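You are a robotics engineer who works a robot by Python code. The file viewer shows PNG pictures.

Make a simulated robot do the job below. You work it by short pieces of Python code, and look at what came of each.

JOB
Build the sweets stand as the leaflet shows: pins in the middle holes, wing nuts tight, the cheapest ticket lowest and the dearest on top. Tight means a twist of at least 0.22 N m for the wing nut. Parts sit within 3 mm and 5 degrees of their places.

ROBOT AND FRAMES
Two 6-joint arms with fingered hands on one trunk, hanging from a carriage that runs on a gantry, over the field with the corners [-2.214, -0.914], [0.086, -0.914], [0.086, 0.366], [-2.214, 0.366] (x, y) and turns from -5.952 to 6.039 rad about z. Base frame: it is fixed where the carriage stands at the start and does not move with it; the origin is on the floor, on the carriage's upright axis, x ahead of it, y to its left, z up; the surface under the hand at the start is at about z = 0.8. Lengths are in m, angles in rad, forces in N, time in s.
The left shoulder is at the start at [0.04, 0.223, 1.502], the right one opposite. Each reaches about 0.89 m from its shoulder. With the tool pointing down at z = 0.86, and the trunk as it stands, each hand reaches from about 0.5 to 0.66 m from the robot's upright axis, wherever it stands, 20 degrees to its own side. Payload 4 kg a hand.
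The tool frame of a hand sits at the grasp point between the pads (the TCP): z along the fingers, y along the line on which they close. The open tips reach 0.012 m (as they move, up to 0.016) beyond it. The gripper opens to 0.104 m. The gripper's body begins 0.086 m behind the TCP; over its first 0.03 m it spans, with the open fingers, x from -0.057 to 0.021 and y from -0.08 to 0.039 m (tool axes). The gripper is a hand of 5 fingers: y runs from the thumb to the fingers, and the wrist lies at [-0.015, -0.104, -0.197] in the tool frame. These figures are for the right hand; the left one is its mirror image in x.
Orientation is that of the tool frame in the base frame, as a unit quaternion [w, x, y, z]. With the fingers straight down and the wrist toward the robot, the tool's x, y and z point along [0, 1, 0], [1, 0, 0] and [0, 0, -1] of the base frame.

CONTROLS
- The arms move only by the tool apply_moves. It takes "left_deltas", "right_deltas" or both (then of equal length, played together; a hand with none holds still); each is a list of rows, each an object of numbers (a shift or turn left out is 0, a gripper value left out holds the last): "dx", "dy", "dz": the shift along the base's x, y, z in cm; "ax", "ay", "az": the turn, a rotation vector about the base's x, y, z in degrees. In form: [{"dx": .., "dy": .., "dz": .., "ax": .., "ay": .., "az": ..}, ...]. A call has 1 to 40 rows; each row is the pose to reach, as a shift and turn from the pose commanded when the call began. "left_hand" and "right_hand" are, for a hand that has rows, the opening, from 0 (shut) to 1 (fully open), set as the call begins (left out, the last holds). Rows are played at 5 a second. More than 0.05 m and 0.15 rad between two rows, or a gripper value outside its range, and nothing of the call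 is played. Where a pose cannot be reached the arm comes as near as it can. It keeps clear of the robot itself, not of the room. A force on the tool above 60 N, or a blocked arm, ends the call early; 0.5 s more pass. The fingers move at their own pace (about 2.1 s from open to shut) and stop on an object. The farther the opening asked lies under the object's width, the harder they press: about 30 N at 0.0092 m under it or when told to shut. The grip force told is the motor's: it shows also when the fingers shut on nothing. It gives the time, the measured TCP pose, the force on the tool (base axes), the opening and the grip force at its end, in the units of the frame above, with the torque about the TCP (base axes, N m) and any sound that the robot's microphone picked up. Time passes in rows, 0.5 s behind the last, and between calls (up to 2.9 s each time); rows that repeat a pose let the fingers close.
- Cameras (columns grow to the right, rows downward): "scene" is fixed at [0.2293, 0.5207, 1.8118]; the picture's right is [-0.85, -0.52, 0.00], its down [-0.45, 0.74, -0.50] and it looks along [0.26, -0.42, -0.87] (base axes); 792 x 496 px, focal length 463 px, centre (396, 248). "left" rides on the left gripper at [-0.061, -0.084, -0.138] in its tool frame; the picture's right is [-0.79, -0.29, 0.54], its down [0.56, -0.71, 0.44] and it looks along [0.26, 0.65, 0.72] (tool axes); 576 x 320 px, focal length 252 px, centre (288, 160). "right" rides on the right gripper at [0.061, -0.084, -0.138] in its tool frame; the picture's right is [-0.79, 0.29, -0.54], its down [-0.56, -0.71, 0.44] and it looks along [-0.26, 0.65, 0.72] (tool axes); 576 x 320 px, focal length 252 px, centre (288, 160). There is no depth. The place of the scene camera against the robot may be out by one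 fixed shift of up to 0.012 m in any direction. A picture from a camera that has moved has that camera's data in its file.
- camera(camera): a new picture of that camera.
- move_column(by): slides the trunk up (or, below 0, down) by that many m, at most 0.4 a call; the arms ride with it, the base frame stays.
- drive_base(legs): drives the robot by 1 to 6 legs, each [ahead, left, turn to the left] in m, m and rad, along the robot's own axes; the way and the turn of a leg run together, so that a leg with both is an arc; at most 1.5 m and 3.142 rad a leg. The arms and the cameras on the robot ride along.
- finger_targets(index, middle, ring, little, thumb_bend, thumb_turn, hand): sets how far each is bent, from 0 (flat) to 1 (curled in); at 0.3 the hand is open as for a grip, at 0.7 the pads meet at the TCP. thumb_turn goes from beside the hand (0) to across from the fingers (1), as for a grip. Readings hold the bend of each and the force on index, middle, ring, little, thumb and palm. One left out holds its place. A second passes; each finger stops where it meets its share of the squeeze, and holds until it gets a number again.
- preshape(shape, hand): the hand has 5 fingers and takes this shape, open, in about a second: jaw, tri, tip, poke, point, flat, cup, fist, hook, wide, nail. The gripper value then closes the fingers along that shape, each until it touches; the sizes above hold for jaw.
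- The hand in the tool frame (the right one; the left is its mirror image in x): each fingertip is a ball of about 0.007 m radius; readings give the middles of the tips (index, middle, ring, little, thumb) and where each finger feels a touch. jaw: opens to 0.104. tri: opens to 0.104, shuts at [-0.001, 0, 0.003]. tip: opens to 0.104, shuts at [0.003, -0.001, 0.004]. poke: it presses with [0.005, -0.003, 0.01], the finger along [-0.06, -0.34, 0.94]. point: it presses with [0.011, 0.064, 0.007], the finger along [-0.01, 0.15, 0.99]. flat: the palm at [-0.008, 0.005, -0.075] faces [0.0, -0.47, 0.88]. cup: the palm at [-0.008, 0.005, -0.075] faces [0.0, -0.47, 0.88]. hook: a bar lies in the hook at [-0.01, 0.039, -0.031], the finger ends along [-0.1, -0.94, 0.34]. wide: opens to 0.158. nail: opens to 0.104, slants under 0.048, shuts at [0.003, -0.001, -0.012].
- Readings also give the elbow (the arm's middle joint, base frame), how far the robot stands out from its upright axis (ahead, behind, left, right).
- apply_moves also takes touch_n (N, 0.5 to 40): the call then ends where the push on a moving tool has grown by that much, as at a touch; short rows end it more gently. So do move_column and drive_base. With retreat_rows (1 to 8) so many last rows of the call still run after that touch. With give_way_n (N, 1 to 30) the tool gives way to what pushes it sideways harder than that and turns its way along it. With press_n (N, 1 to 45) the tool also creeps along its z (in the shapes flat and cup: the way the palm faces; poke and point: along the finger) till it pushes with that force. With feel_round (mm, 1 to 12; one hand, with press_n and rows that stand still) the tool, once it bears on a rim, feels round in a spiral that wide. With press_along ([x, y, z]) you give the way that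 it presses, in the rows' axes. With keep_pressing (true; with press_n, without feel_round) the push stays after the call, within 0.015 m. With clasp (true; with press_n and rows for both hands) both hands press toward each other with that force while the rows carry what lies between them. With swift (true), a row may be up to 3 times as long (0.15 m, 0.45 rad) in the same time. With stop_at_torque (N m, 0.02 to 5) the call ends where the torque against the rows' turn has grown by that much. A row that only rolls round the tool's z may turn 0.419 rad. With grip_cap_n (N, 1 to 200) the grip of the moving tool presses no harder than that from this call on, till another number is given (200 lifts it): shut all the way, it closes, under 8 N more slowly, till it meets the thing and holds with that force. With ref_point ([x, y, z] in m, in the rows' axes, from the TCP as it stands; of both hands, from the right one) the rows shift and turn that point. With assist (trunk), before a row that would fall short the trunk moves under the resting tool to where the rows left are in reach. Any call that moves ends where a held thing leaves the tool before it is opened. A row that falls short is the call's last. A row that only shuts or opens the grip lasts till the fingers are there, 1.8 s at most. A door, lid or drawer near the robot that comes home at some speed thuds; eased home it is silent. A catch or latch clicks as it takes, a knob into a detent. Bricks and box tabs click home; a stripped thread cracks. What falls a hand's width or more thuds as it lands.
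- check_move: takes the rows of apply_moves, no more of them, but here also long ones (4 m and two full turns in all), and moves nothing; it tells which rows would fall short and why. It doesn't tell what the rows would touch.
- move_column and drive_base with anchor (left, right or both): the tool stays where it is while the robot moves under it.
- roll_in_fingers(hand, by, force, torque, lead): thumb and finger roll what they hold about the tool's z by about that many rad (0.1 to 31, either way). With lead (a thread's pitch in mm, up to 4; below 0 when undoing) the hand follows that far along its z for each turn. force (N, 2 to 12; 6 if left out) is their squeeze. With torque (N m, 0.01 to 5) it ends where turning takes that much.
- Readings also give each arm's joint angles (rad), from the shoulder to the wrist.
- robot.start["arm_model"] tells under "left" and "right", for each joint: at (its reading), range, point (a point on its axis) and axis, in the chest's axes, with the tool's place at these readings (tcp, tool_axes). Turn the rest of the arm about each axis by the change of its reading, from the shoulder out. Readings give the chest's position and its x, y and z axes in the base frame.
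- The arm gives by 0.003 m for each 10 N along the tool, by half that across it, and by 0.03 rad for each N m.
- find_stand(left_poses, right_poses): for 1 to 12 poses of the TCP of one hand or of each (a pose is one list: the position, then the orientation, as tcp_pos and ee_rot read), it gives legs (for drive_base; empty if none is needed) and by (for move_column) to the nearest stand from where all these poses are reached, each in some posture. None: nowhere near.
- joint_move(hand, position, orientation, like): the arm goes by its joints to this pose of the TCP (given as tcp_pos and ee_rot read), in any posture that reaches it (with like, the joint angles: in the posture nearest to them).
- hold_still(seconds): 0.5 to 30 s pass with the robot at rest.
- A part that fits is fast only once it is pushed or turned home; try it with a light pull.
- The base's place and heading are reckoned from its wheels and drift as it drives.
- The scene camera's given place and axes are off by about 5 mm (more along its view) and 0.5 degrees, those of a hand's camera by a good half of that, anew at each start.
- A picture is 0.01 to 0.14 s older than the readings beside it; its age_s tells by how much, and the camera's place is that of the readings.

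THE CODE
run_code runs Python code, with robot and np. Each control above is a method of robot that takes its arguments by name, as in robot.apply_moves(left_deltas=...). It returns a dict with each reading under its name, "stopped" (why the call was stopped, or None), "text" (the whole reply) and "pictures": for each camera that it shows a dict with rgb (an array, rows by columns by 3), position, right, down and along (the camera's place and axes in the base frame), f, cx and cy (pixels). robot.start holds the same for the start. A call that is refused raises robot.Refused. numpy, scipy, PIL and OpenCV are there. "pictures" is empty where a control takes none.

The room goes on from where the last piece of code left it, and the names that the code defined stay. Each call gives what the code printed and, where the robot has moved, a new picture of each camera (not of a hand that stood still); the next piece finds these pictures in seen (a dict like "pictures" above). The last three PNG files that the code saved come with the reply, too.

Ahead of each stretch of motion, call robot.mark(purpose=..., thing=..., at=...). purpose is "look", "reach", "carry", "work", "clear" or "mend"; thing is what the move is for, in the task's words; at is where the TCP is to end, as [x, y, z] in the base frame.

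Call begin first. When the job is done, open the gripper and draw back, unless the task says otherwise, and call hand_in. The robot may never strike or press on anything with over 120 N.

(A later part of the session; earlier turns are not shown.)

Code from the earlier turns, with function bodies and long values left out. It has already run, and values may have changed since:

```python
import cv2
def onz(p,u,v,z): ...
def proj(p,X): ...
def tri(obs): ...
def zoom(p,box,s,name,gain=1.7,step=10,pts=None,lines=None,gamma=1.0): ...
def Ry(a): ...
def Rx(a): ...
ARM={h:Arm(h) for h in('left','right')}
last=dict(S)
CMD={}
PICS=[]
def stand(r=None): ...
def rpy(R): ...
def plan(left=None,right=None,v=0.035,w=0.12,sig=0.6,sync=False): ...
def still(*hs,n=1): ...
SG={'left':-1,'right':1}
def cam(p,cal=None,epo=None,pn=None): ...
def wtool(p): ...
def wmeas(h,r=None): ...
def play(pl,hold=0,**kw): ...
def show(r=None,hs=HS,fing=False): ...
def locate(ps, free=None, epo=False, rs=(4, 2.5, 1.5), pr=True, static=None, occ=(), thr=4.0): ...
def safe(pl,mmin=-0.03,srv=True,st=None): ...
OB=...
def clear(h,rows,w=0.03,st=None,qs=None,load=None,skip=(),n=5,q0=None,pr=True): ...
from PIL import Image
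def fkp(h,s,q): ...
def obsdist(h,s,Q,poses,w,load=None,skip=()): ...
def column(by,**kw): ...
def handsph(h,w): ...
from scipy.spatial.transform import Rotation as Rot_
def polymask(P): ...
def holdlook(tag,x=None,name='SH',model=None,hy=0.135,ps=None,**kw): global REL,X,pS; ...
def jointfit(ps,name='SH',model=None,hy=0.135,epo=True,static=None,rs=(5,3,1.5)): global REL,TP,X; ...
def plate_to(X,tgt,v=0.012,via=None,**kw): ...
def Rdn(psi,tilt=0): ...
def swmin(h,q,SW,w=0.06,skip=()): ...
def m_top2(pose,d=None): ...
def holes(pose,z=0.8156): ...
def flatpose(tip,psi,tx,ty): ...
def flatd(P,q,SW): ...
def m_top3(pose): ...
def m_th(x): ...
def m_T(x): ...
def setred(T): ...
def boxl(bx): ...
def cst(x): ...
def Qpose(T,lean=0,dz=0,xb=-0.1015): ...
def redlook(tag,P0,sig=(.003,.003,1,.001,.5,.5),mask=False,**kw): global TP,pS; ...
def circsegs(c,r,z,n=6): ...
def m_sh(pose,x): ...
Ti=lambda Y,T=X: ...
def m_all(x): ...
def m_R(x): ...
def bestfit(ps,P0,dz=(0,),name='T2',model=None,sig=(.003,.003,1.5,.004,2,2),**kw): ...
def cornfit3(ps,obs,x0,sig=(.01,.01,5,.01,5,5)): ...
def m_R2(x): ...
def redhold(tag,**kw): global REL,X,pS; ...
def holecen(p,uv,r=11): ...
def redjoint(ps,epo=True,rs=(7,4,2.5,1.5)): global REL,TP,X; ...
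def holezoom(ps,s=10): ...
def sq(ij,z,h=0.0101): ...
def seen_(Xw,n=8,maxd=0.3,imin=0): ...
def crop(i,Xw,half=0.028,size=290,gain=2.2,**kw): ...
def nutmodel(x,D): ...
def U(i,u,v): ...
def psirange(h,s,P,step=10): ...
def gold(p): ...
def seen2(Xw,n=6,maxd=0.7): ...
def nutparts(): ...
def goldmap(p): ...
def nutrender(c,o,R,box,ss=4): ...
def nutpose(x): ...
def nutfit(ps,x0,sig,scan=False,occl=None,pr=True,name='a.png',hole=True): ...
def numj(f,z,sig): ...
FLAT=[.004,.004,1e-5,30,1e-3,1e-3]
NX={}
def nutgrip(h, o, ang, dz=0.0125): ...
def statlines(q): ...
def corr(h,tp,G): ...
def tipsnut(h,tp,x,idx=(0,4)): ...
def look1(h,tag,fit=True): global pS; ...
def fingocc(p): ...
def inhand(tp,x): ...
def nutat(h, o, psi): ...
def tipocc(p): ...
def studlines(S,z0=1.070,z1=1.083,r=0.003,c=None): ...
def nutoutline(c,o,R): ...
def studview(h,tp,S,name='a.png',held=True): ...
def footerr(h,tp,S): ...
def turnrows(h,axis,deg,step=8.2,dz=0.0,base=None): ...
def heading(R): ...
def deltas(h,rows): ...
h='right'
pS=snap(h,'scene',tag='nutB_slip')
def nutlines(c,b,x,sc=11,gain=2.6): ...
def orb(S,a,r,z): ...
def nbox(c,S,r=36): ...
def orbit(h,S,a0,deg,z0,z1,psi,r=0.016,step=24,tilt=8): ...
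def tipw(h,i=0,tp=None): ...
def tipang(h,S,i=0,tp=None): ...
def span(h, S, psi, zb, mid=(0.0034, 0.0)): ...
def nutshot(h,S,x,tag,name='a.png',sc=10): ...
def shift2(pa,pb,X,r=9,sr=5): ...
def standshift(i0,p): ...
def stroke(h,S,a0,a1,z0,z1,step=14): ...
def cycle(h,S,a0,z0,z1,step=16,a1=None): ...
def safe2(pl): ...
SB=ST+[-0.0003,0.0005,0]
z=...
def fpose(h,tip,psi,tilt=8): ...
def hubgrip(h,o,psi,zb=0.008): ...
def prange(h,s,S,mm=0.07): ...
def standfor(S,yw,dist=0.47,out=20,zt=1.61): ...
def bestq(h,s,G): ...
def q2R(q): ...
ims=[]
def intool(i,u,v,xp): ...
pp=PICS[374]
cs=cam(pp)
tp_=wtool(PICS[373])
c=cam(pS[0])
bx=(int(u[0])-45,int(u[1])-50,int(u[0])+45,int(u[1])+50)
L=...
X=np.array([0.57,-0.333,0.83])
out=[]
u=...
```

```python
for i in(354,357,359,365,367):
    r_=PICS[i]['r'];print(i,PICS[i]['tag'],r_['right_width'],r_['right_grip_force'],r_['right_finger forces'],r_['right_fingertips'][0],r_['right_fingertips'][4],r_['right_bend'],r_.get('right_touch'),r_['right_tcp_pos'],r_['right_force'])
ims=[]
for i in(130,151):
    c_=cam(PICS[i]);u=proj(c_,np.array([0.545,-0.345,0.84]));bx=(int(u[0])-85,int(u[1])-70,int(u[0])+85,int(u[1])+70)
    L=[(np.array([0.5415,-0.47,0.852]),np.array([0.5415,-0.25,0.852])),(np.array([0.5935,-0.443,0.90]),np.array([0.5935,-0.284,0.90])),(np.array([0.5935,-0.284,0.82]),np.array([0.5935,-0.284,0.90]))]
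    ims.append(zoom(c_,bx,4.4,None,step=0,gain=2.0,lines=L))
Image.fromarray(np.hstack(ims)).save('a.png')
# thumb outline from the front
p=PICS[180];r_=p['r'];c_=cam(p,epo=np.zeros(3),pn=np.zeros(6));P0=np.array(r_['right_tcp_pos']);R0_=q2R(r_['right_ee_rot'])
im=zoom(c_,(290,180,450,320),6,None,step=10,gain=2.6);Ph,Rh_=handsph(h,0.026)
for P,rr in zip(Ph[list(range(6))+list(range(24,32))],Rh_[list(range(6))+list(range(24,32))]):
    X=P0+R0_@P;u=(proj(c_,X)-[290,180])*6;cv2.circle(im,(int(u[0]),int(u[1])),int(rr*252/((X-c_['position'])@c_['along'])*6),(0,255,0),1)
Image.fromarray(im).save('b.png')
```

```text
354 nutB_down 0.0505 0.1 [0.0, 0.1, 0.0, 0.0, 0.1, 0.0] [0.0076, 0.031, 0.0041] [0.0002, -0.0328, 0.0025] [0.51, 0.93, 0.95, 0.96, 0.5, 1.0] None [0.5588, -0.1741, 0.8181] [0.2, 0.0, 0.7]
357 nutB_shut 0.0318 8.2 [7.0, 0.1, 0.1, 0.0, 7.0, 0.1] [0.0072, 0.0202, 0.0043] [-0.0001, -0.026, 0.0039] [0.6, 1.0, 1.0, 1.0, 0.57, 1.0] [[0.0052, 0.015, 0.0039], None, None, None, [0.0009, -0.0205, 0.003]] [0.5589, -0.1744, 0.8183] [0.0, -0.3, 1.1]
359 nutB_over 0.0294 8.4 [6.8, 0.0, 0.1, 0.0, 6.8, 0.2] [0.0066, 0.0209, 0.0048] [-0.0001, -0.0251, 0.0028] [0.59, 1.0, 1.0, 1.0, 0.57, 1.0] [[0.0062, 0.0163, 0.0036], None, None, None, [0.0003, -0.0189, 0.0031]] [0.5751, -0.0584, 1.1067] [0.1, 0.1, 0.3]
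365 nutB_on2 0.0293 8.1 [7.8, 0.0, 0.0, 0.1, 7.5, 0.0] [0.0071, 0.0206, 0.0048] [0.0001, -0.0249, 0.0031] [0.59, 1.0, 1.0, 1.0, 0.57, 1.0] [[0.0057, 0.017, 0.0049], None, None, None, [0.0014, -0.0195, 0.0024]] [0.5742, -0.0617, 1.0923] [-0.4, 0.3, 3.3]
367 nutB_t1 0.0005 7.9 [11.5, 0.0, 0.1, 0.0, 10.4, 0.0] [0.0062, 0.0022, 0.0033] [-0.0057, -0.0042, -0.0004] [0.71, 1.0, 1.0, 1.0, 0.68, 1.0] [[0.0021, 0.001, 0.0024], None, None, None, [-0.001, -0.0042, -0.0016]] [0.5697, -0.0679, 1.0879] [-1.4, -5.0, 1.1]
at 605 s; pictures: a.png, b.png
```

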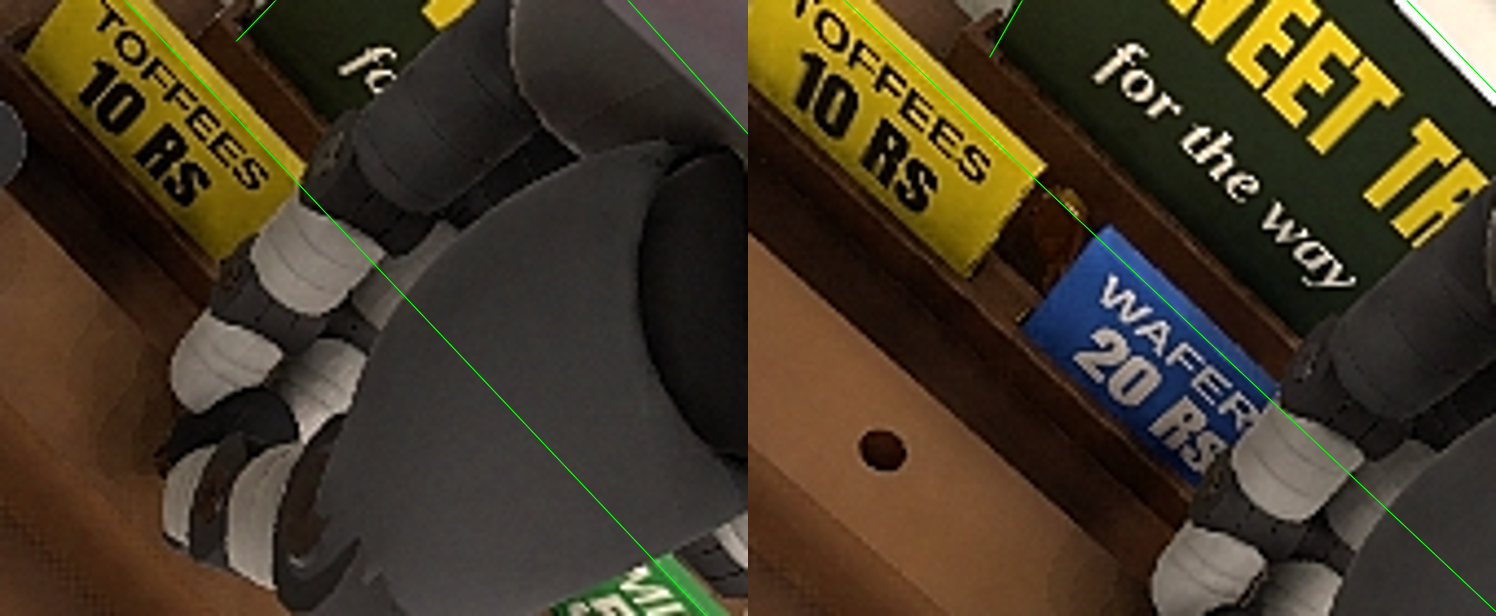

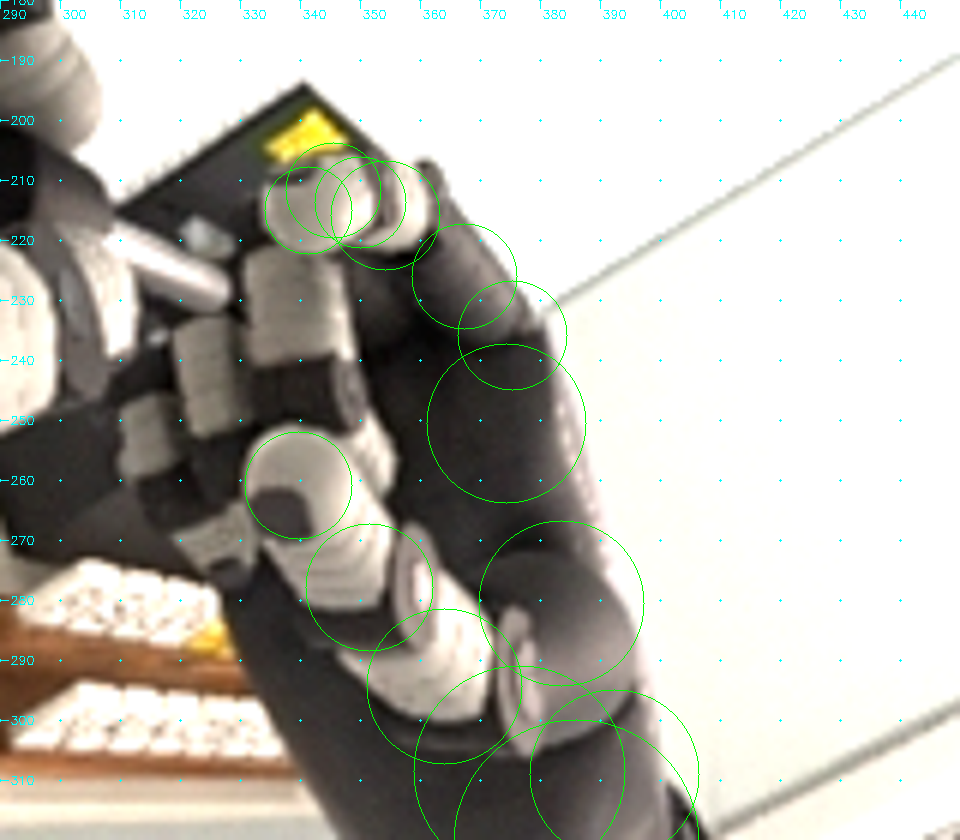

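```python
def gripD(x,mis=7,dz=0.0143,roll=2.5,pitch=3):
    p,R=nutgrip(h,x[:3],x[3]-180+mis,dz);m=p+R@[0.0036,0,0.0036];R2=R@Ry(-roll)@Rx(-pitch)
    return (m-R2@[0.0036,-0.001,0.0036],R2)
NX['D'][0]=0.5695;G=gripD(NX['D']);print(G[0],rpy(G[1]))
for nm,t in(('mid knuckle',[-.01,.03,-.03]),('ring knuckle',[-.027,.022,-.036]),('thumb base',[.004,-.045,-.068]),('index tip',[.0076,.031,.004]),('thumb tip',[0,-.033,.0025])):print(nm,G[0]+G[1]@t)
p0,R0=CMD[h];a0=heading(R0)
H=(G[0]+[0,0,0.30],G[1])
rows=[span(h,SB,a0+a,z+dz) for a,dz in((7,0),(14,0.001),(20,0.007),(22,0.018))]
C0=CMD[h];CMD[h]=rows[-1];pl=plan(right=[(rows[-1][0]+[0,-0.012,0.018],rows[-1][1]),H],v=0.035,sig=0.6);CMD[h]=C0
pl[h]=rows+pl[h][1:];safe(pl);clear(h,pl[h][4:],w=0.05)
s=stand();s[2]-=0.2;q=bestq(h,s,G);print(np.round(q,2),ARM[h].margin(q))
```

```text
[ 0.566  -0.3335  0.8261] [ -2.5  -3.  -95.4]
mid knuckle [ 0.5547 -0.3609  0.858 ]
ring knuckle [ 0.5388 -0.3511  0.8643]
thumb base [ 0.5775 -0.2859  0.8914]
index tip [ 0.5705 -0.3653  0.8234]
thumb tip [ 0.569  -0.3008  0.8219]
  right 14 rows m 0.10 |q6| 1.75 dq 0.11 end [ 0.01  0.59  0.    1.45  0.01 -1.89  2.05]
  clear right post1-1-hand24 23mm@0; redTs-hand24 28mm@0; redT-hand24 35mm@0; redTb-hand24 38mm@0; post-1-1-hand19 111mm@0
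[ 0.12  0.45  0.    1.05 -0.14 -1.57  2.06] 0.4365618770626143
at 605 s; pictures: scene
```

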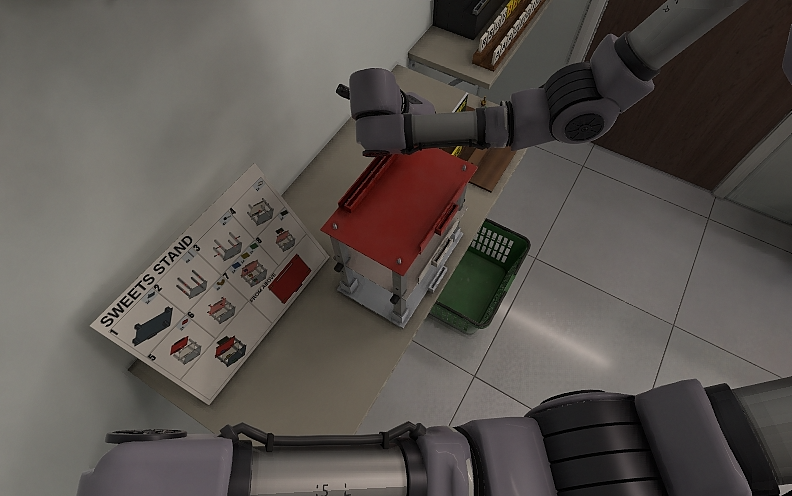

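```python
G=gripD(NX['D'],roll=1.5)
robot.mark(purpose='reach',thing='wing nut',at=list(G[0]))
r=play(pl);show(hs=(h,))
if not r['stopped']:
    print('arm clear at low trunk',obsdist(h,s,[last[h+'_joint angles']],[fkp(h,s,last[h+'_joint angles'])],0.02,None,()),swmin('left',last['left_joint angles'],[s],0.066))
    column(-0.2)
    tp=look1(h,'nutD_high');standshift(372,pS[1])
    x,_=nutfit(pS[:1],NX['D'],FLAT,occl=tipocc)
```

```text
t 608.2 stopped: None | stand [-0.012  0.023  1.619  0.535]
  right [ 0.5674 -0.3345  1.1276] [ -2.4  -3.  -94.8] err [ 1.4 -1.   1.5] [ 0.  -0.1  0.6] F [0.7, 1.1, 0.1] T [0.0, 0.02, 0.01] w 0.0159 g 0.1 q [ 0.01  0.6   0.    1.46  0.01 -1.88  2.04]
   stops so far: 1, the hardest at 65 N
arm clear at low trunk [0.0247] 0.24006779648743243
t 611.2 stopped: None | stand [-0.013  0.023  1.42   0.535]
  left [0.4312 0.6028 1.0896] [-14.   47.7 111.1] err [1.5 2.3 0.5] [-0.   0.1 -0. ] F [0.0, 0.6, -0.7] T [0.0, -0.01, -0.01] w 0.0657 g 0.0 q [ 0.88  0.13  0.    1.04  0.3  -1.77  1.56]
  right [ 0.5675 -0.3337  0.9275] [ -2.4  -3.1 -94.9] err [ 1.5 -0.2  1.4] [-0.1 -0.1  0.5] F [-0.2, 0.2, -0.6] T [0.03, -0.02, 0.0] w 0.0159 g 0.0 q [ 0.01  0.6   0.    1.45  0.01 -1.87  2.04]
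   stops so far: 1, the hardest at 65 N
base NL [-0.  -0.2]  base FL [ 0.1 -0. ]  base hold [-0.2  1.1]  top NL [ 0.6 -0.3]  top FL [ 0.8 -0.3]  top NR [ 0.6 -1.3]  leaflet [-0. -0.]
nut [ 0.5672 -0.3344  0.808  75.4241  0.     -0.0001] cost 174.9
at 611 s; pictures: scene, right, left, a.png
```

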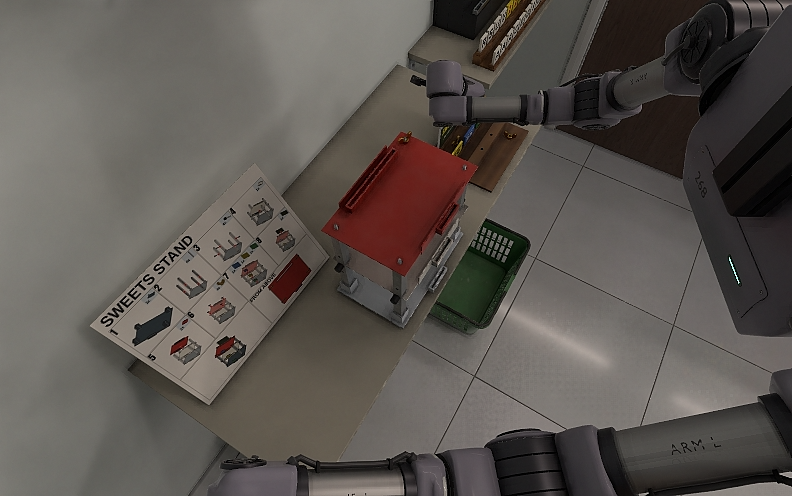

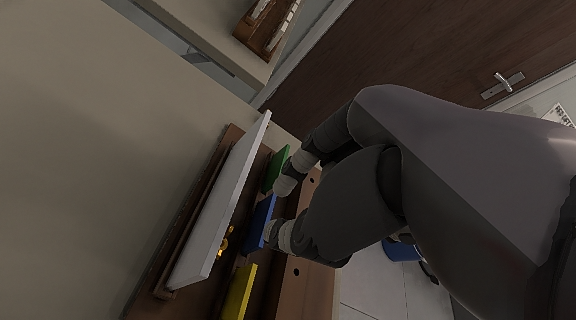

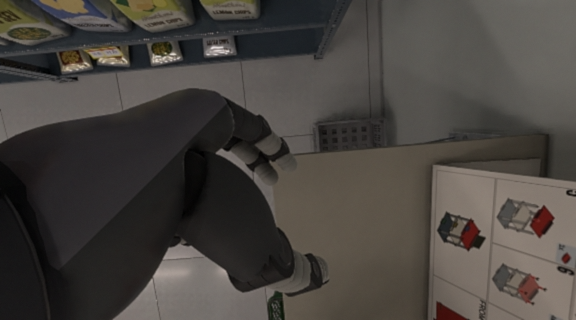

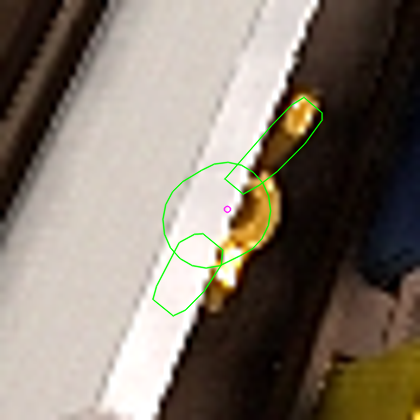

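```python
c=cam(pS[0]);print(tp[0]-wmeas(h)[0])
def signocc(p):
    g=p['rgb'].astype(float);return ((g.min(2)>70)&(g.max(2)-g.min(2)<35)).astype(np.float32)
b=nbox(c,NX['D'][:3]+[0,0,.009],24)
ims=[zoom(c,b,10,None,step=10,gain=2.6)]+[nutlines(c,b,[x_,y_,0.808,a_,0,0],sc=10) for x_,y_,a_ in((0.5695,-0.333,86.4),(0.5665,-0.3335,86.4))]
Image.fromarray(np.hstack(ims)).save('a.png')
u=proj(c,np.array([0.565,-0.35,0.85]));bx=(int(u[0])-90,int(u[1])-110,int(u[0])+70,int(u[1])+110)
L=[]
for k in('sign','tickets'):
    cc,hh,_=OB[k];cc=np.array(cc);hh=np.array(hh)
    for sx in(-1,1):
        P=[cc+hh*[sx,-1,1],cc+hh*[sx,1,1],cc+hh*[sx,1,-1]];L+=list(zip(P[:-1],P[1:]))
zoom(c,bx,5,'b.png',step=0,gain=2.0,lines=L+statlines(pS[0]) if False else L);
locate(pS[:1],rs=(3,2,1.5))
```

```text
[ 0.0002  0.0009 -0.0011]
epo [ 0.0026  0.0002 -0.0048] r/TR:8(0.12)
at 611 s; pictures: a.png, b.png
```

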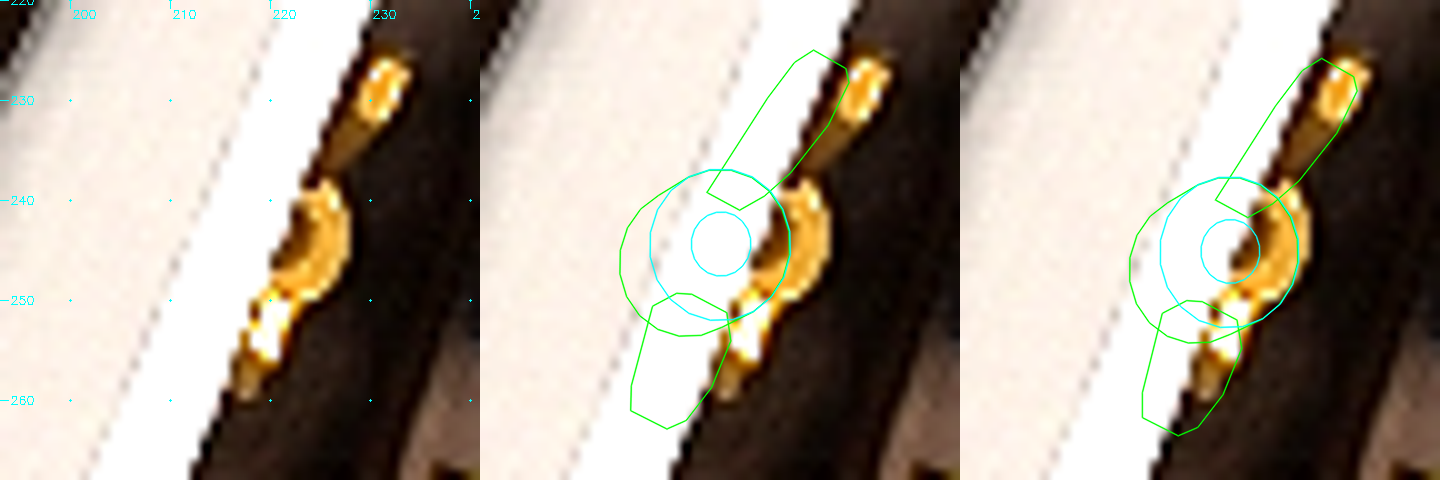

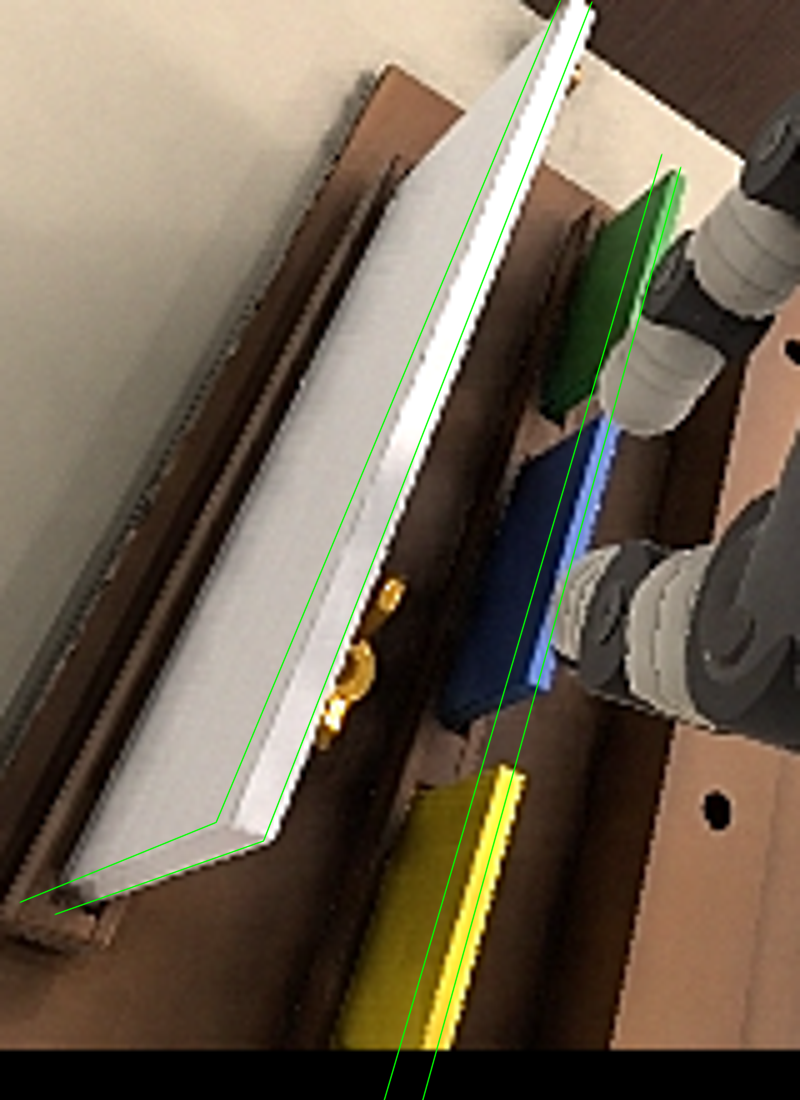

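```python
A_=onz(c,231.4,228.8,0.826);B_=onz(c,219.7,252.8,0.826);print(A_,B_,(A_+B_)/2,np.degrees(np.arctan2(*(B_-A_)[1::-1])),np.linalg.norm(A_-B_))
print('hub',onz(c,222,244,0.816),'hub edge',onz(c,228,243.5,0.816))
for nm,uv,z_ in(('blue back',(bx[0]+527/5,bx[1]+685/5),0.852),('blue front',(bx[0]+549/5,bx[1]+690/5),0.852),('yel back',(bx[0]+502/5,bx[1]+765/5),0.852),('yel front',(bx[0]+526/5,bx[1]+772/5),0.852),('sign front',(bx[0]+270/5,bx[1]+840/5),0.90),('sign back',(bx[0]+232/5,bx[1]+825/5),0.90)):print(nm,onz(c,*uv,z_))
c2=cam(PICS[pS[0]['i']-0]);
i2=[p['i'] for p in PICS if p['tag']=='nutB_s4' and p['cam']=='right'][0];c2=cam(PICS[i2])
print('tri hub',tri([(c,222,244),(c2,240.6,131.3)]),'far wing',tri([(c,231.4,228.8),(c2,245.0,124.0)]))
print('tri yel',tri([(c,bx[0]+514/5,bx[1]+768/5),(c2,256.8,133.6)]),'sign',tri([(c,bx[0]+251/5,bx[1]+832/5),(c2,237.6,120)]))
print(tp[0],rpy(tp[1]))
```

```text
[ 0.5648 -0.3488  0.826 ] [ 0.5673 -0.3235  0.826 ] [ 0.5661 -0.3361  0.826 ] 84.43940959052038 0.02536481017238434
hub [ 0.5651 -0.3352  0.816 ] hub edge [ 0.5595 -0.3381  0.816 ]
blue back [ 0.5436 -0.3331  0.852 ]
blue front [ 0.539 -0.334  0.852]
yel back [ 0.544  -0.3185  0.852 ]
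yel front [ 0.5392 -0.319   0.852 ]
sign front [ 0.5928 -0.2833  0.9   ]
sign back [ 0.5977 -0.2833  0.9   ]
tri hub (array([ 0.5676, -0.3338,  0.818 ]), [array([-2.  , -0.11]), array([0.91, 0.06])]) far wing (array([ 0.5674, -0.3464,  0.8302]), [array([-1.25, -0.05]), array([0.57, 0.02])])
tri yel (array([ 0.5437, -0.3177,  0.8537]), [array([-1.37,  0.14]), array([ 0.59, -0.06])]) sign (array([ 0.5956, -0.2835,  0.8986]), [array([-1.21, -0.11]), array([0.4 , 0.06])])
[ 0.5677 -0.3328  0.9264] [ -2.4  -2.9 -94.9]
at 611 s; pictures: none, as the robot has not moved
```

```python
NX['D'][:4]=[0.566,-0.3352,0.808,85]
G=gripD(NX['D'],mis=7,dz=0.014,roll=3.5,pitch=5);print(G[0],rpy(G[1]))
for nm,t in(('mid knuckle',[-.01,.03,-.03]),('ring knuckle',[-.027,.022,-.036]),('thumb base',[.004,-.045,-.068]),('index tip',[.0076,.031,.004]),('thumb tip',[0,-.033,.0025])):print(nm,G[0]+G[1]@t)
CMD[h]=(CMD[h][0]+[0.001,0,0.0],CMD[h][1])
H=(G[0]+[-0.001,0,0.016],G[1]);pl=plan(right=[(H[0]+[0,0,0.03],H[1]),(H[0],H[1],0.012)],v=0.022,sig=0.5);safe(pl)
r=play(pl,right_hand=0.49);show(hs=(h,),fing=True)
tp=look1(h,'nutD_hov');c=cam(pS[0]);print(tp[0],(tp[0]-G[0])*1000)
u=proj(c,np.array([0.565,-0.335,0.84]));bx=(int(u[0])-110,int(u[1])-120,int(u[0])+90,min(int(u[1])+110,320))
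L=[(np.array([x_,y0,z_]),np.array([x_,y1,z_])) for x_,y0,y1,z_ in((0.544,-0.3185,-0.26,0.852),(0.5392,-0.3185,-0.26,0.852),(0.544,-0.394,-0.334,0.852),(0.5928,-0.44,-0.2833,0.9),(0.5977,-0.44,-0.2833,0.9))]
zoom(c,bx,5,'a.png',step=0,gain=2.0,lines=L+nutoutline(c,*nutpose(NX['D'])));
```

```text
[ 0.5626 -0.3355  0.8259] [ -3.5  -5.  -96.6]
mid knuckle [ 0.5514 -0.3616  0.8589]
ring knuckle [ 0.5359 -0.3512  0.8652]
thumb base [ 0.5765 -0.286   0.8893]
index tip [ 0.5663 -0.3674  0.8241]
thumb tip [ 0.5662 -0.303   0.8205]
  right 7 rows m 0.14 |q6| 1.64 dq 0.09 end [ 0.12  0.46  0.    1.08 -0.15 -1.64  2.06]
t 612.9 stopped: None | stand [-0.013  0.023  1.42   0.535]
  right [ 0.5614 -0.336   0.8407] [ -3.5  -4.9 -96.2] err [-0.2 -0.6 -1.2] [0.1 0.  0.4] F [-0.3, 0.3, -1.5] T [0.01, 0.0, -0.01] w 0.0476 g 0.1 q [ 0.11  0.46  0.    1.09 -0.15 -1.64  2.06]
    ff [0.0, 0.1, 0.0, 0.0, 0.0, 0.1] tips [[0.008, 0.0311, 0.004], [-0.0099, -0.0041, -0.0465], [-0.026, -0.0071, -0.055], [-0.0421, -0.0088, -0.0606], [0.0003, -0.0327, 0.0024]]
   stops so far: 1, the hardest at 65 N
[ 0.5609 -0.3346  0.8399] [-1.7096  0.8722 14.0195]
at 613 s; pictures: scene, right, a.png
```

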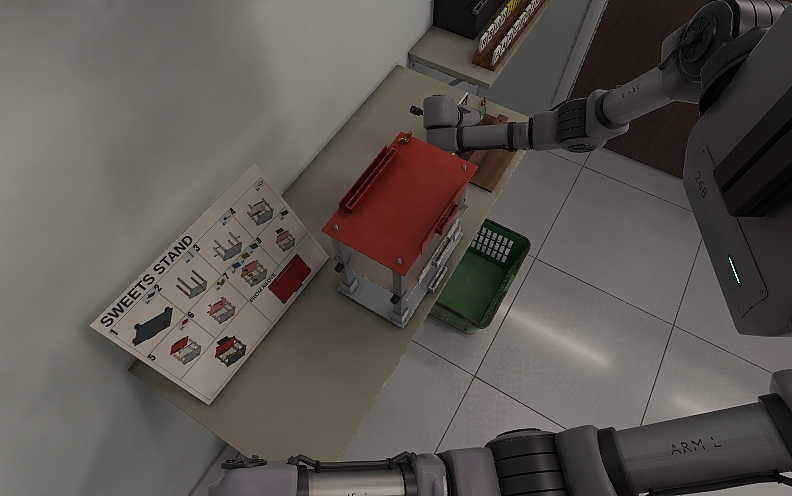

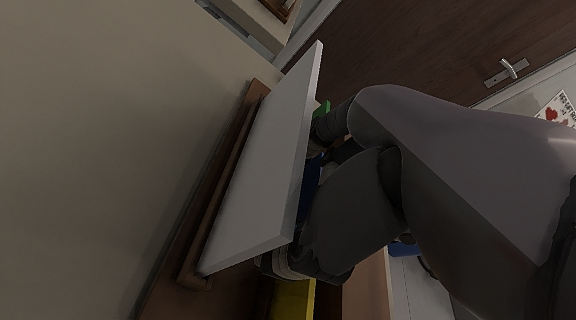

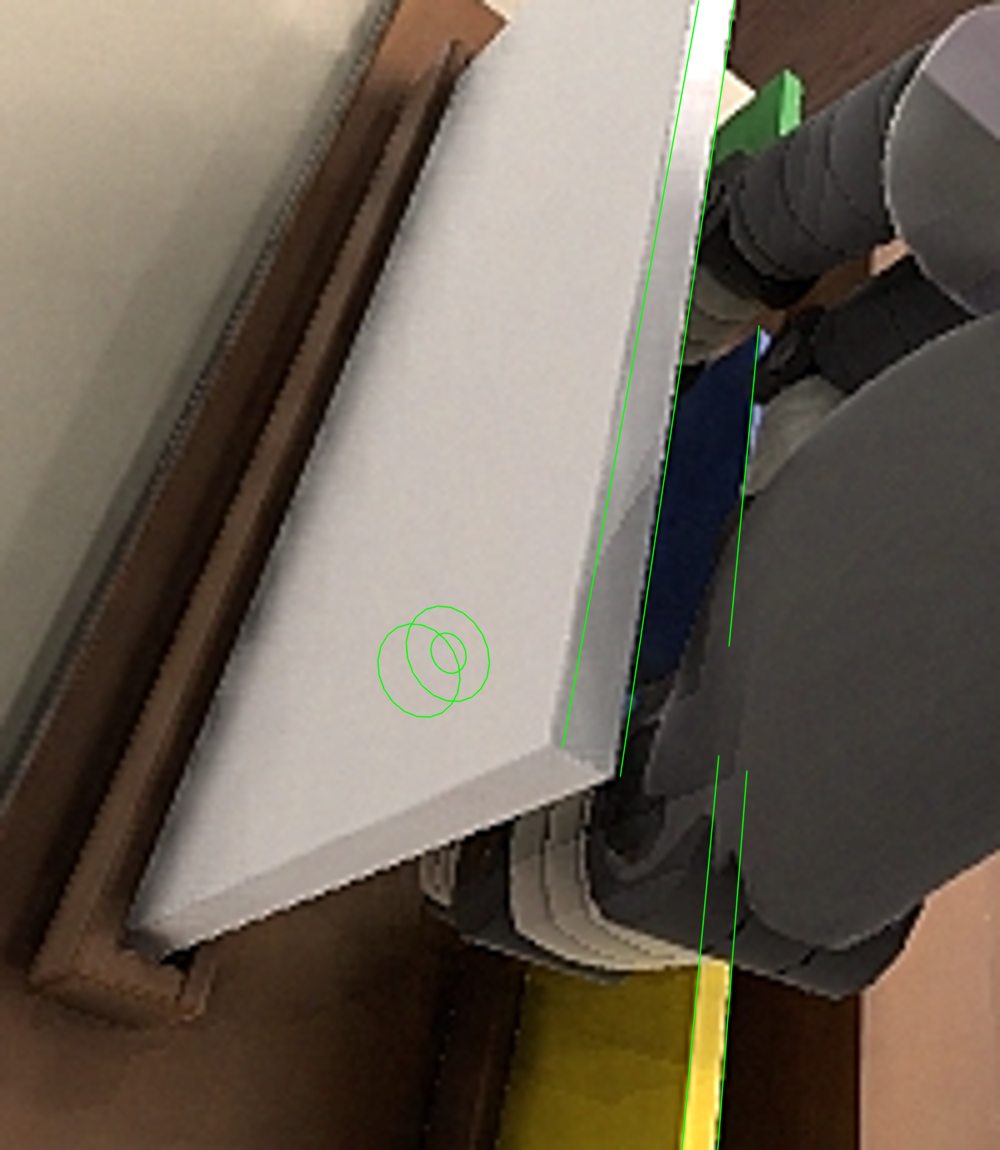

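```python
T=(CMD[h][0]+[0.0008,-0.0003,-0.0138],CMD[h][1])
rows=[(CMD[h][0]+(T[0]-CMD[h][0])*t,T[1]) for t in(0.3,0.6,0.85,1)]
r=play({h:rows},touch_n=3);show(hs=(h,),fing=True);print(last.get(h+'_touch'))
tp=look1(h,'nutD_down');c=cam(pS[0]);print((tp[0]-G[0])*1000,(wmeas(h)[0]-G[0])*1000);print(tipsnut(h,tp,NX['D']))
u=proj(c,np.array([0.565,-0.335,0.84]));bx=(int(u[0])-110,int(u[1])-120,int(u[0])+110,min(int(u[1])+110,320))
zoom(c,bx,4,'a.png',step=0,gain=2.0,lines=L);
```

```text
t 614.1 stopped: None | stand [-0.013  0.023  1.42   0.535]
  right [ 0.5615 -0.336   0.8294] [ -3.3  -4.8 -96.2] err [-0.9 -0.2  1.3] [ 0.2 -0.2  0.4] F [-0.4, -0.4, 1.2] T [-0.02, -0.01, 0.02] w 0.0476 g 0.1 q [ 0.14  0.44  0.    1.02 -0.17 -1.59  2.06]
    ff [0.1, 0.0, 0.0, 0.0, 0.0, 0.0] tips [[0.008, 0.0311, 0.004], [-0.0099, -0.0041, -0.0465], [-0.026, -0.0071, -0.055], [-0.0421, -0.0088, -0.0606], [0.0003, -0.0327, 0.0024]]
   stops so far: 1, the hardest at 65 N
None
[-0.3405  0.4808  2.1364] [-1.1072 -0.4773  3.5136]
[[-31.6  -3.3  18.2]
 [ 32.3   2.9  14.9]]
at 614 s; pictures: scene, right, a.png
```

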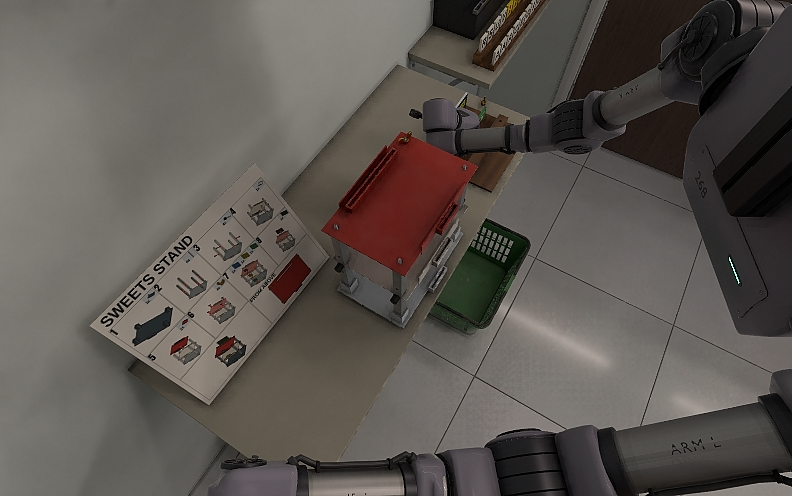

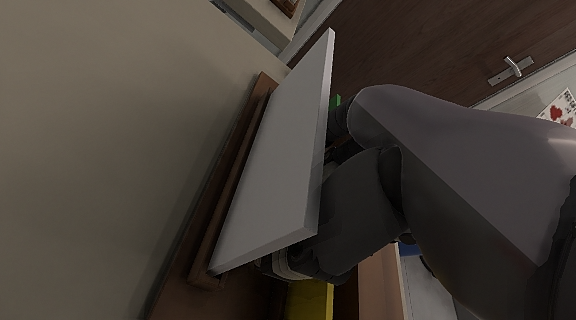

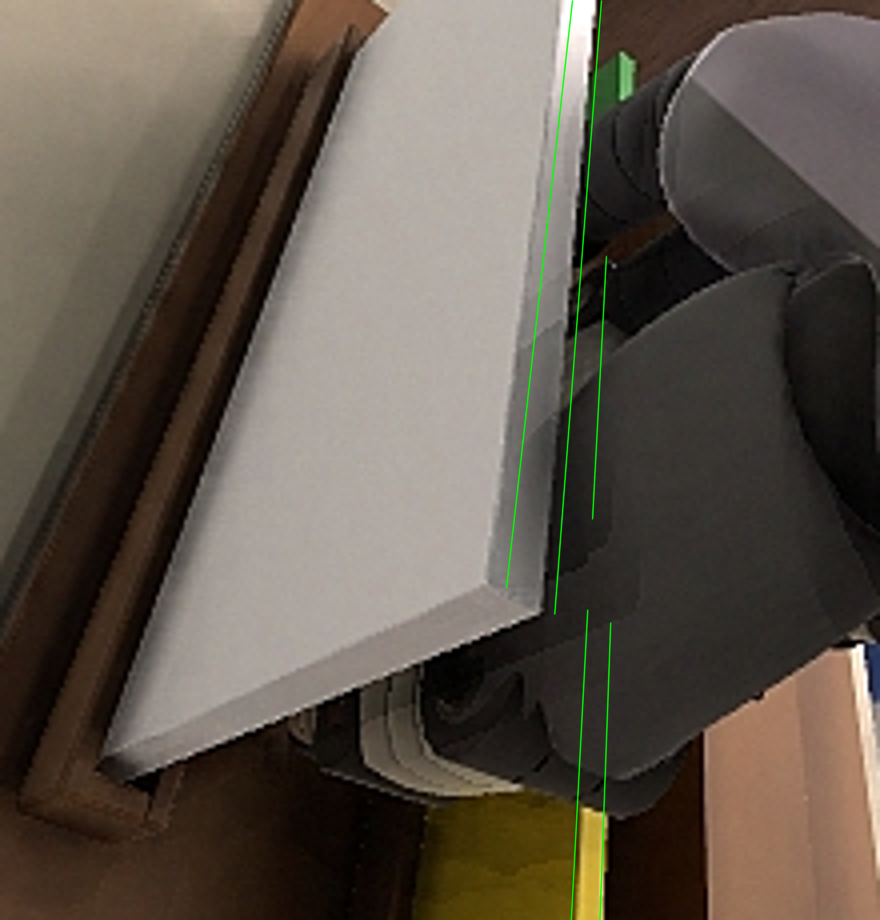

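```python
r=play({h:[(CMD[h][0]+[0.0,0,-0.0022],CMD[h][1])]},touch_n=4);show(hs=(h,));print(last[h+'_finger forces'],last.get(h+'_touch'),(wmeas(h)[0]-G[0])*1000)
if not r['stopped']:
    r=play(still(h,n=4),right_hand=0.23,grip_cap_n=8);show(hs=(h,),fing=True);print(last.get(h+'_touch'))
```

```text
t 614.7 stopped: None | stand [-0.013  0.023  1.42   0.535]
  right [ 0.5635 -0.3375  0.8272] [ -3.5  -4.9 -96.3] err [ 1.1 -1.7  1.3] [0.1 0.  0.3] F [0.0, 0.0, 0.3] T [0.03, 0.02, 0.05] w 0.0476 g 0.1 q [ 0.14  0.44  0.    1.01 -0.17 -1.58  2.06]
   stops so far: 1, the hardest at 65 N
[0.0, 0.0, 0.1, 0.1, 0.0, 0.1] None [ 0.8855 -1.9869  1.3136]
t 616.5 stopped: stopped in row 4 (right hand): the held thing left the tool; the commanded pose is now the measured one | stand [-0.013  0.023  1.42   0.535]
  right [ 0.5636 -0.3374  0.8273] [ -3.3  -4.8 -96.3] err [0. 0. 0.] [0. 0. 0.] F [-0.8, 0.0, 0.9] T [0.0, -0.02, 0.0] w 0.0215 g 0.0 q [ 0.14  0.44  0.    1.01 -0.17 -1.58  2.06]
    ff [0.0, 0.1, 0.0, 0.0, 0.0, 0.1] tips [[0.0072, 0.018, 0.0035], [-0.0099, -0.0041, -0.0465], [-0.026, -0.0071, -0.055], [-0.0419, -0.0088, -0.0618], [-0.0002, -0.0202, 0.0023]]
   stops so far: 1, the hardest at 65 N | stopped in row 4 (right hand): the held thing left the tool; the commanded pose is now the measured one
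None
at 617 s; pictures: scene, right
```

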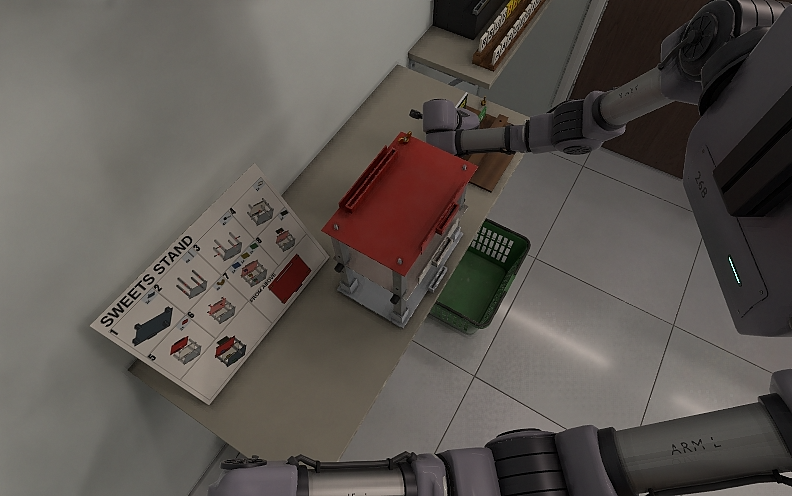

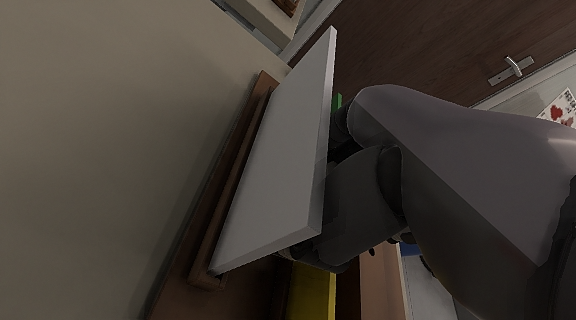

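```python
p0,R0=CMD[h];T=(p0+[-0.022,0.0,0.075],R0)
pl=plan(right=[(p0+[-0.001,0,0.042],R0),T],v=0.022,sig=0.5);safe(pl)
robot.mark(purpose='mend',thing='wing nut',at=list(T[0]))
r=play(pl);show(hs=(h,))
tp=look1(h,'nutD_look');c=cam(pS[0]);b=nbox(c,NX['D'][:3]+[0,0,.009],50)
Image.fromarray(np.hstack([zoom(c,b,7,None,step=10,gain=2.6),nutlines(c,b,NX['D'],sc=7)])).save('a.png')
```

```text
right 6 rows m 0.15 |q6| 1.59 dq 0.12 end [-0.03  0.55  0.    1.43 -0.03 -1.86  2.08]
t 618.1 stopped: None | stand [-0.013  0.023  1.42   0.535]
  right [ 0.5409 -0.3394  0.9007] [ -3.4  -4.8 -96.3] err [-0.6 -2.  -1.6] [ 0.   0.1 -0. ] F [-0.3, -0.5, 0.6] T [-0.01, -0.01, 0.02] w 0.0215 g 0.1 q [-0.04  0.55  0.    1.44 -0.04 -1.86  2.08]
   stops so far: 1, the hardest at 65 N
at 618 s; pictures: scene, right, a.png
```

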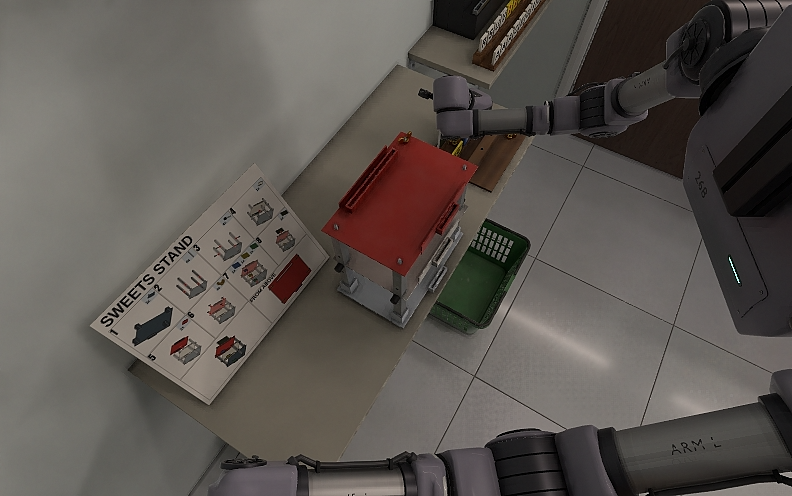

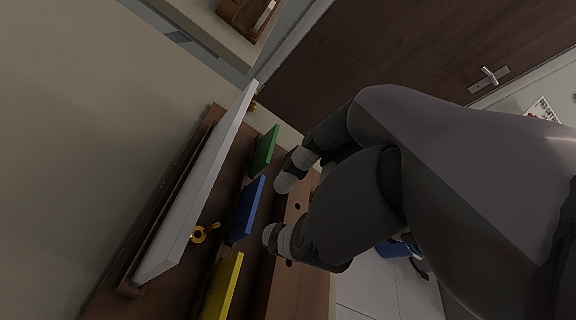

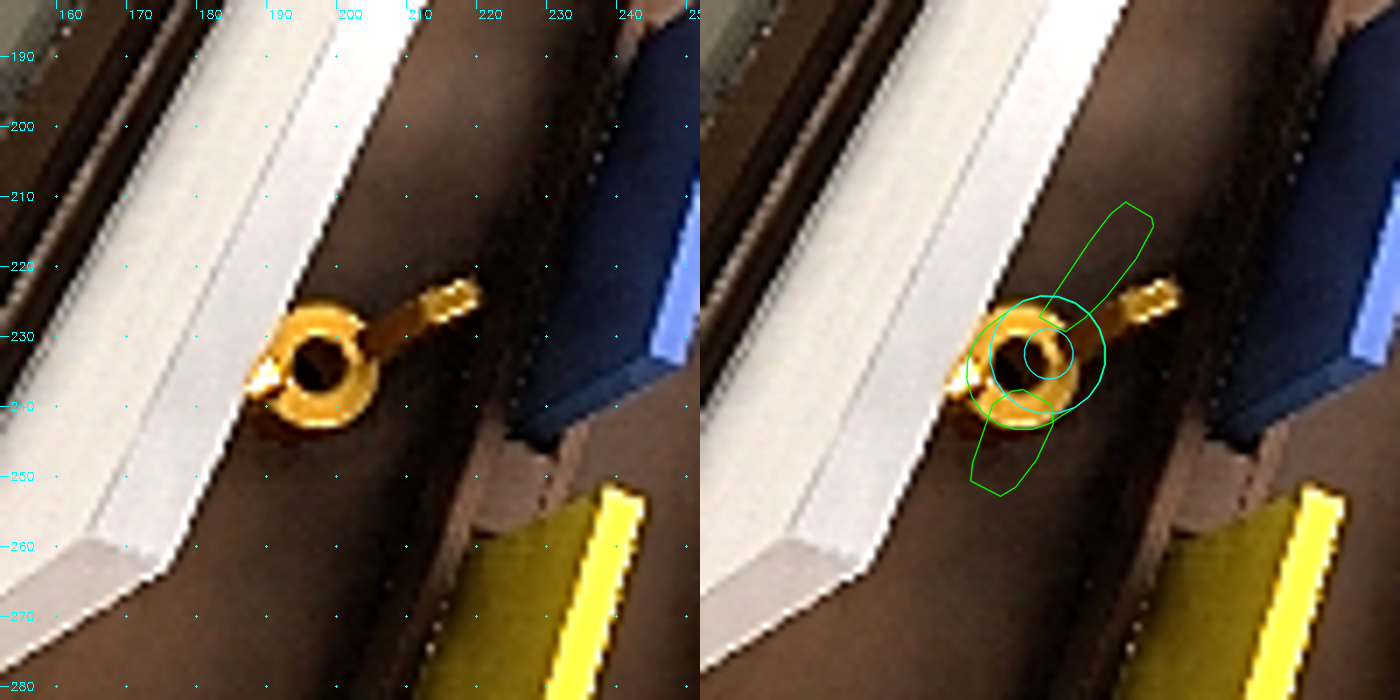

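```python
occ2=lambda p:np.maximum(signocc(p),tipocc(p))
hub=onz(c,197.7,234.2,0.816);wt=onz(c,216.2,224.8,0.826);print(hub,wt,np.degrees(np.arctan2(*(hub-wt)[1::-1])),np.linalg.norm((hub-wt)[:2]))
for nm,uv,z_ in(('blue back',(245,233),0.852),('yel back',(238.2,251.2),0.852),('yel front',(244,253),0.852),('sign front',(175.3,263.3),0.90),('sign back',(165,259),0.90)):print(nm,onz(c,*uv,z_))
print(tp[0]-wmeas(h)[0])
NX['D'][:4]=[hub[0],hub[1],0.808,np.degrees(np.arctan2(*(hub-wt)[1::-1]))]
def hubG(o,psi,zb=0.008,roll=0,pitch=0):
    R=Rdn(psi)@Ry(-roll)@Rx(-pitch);return (np.array([o[0],o[1],o[2]+zb])-R@[0.0032,-0.0008,0.0034],R)
G=hubG(NX['D'],-91,0.0085,3,7);print(G[0],rpy(G[1]))
for nm,t in(('mid knuckle',[-.01,.03,-.03]),('ring knuckle',[-.027,.022,-.036]),('thumb base',[.004,-.04,-.068]),('idx MCP',[.012,.03,-.07]),('index tip',[.0064,.012,.0043]),('thumb tip',[0,-.0135,.0027])):print(nm,G[0]+G[1]@t)
Image.fromarray(np.hstack([zoom(c,b,7,None,step=10,gain=2.6),nutlines(c,b,NX['D'],sc=7)])).save('a.png')
```

```text
[ 0.5687 -0.3326  0.816 ] [ 0.5598 -0.342   0.826 ] 46.740848228407906 0.012996577940612335
blue back [ 0.5437 -0.3338  0.852 ]
yel back [ 0.5449 -0.3188  0.852 ]
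yel front [ 0.5399 -0.3193  0.852 ]
sign front [ 0.5934 -0.2837  0.9   ]
sign back [ 0.5984 -0.2839  0.9   ]
[ 0.0006  0.0016 -0.0007]
[ 0.5657 -0.3329  0.8201] [ -3.   -7.  -90.6]
mid knuckle [ 0.557  -0.3589  0.854 ]
ring knuckle [ 0.5404 -0.3499  0.8599]
thumb base [ 0.5738 -0.285   0.8825]
idx MCP [ 0.5811 -0.3544  0.8925]
index tip [ 0.5717 -0.3454  0.817 ]
thumb tip [ 0.5657 -0.3198  0.8158]
at 618 s; pictures: a.png
```

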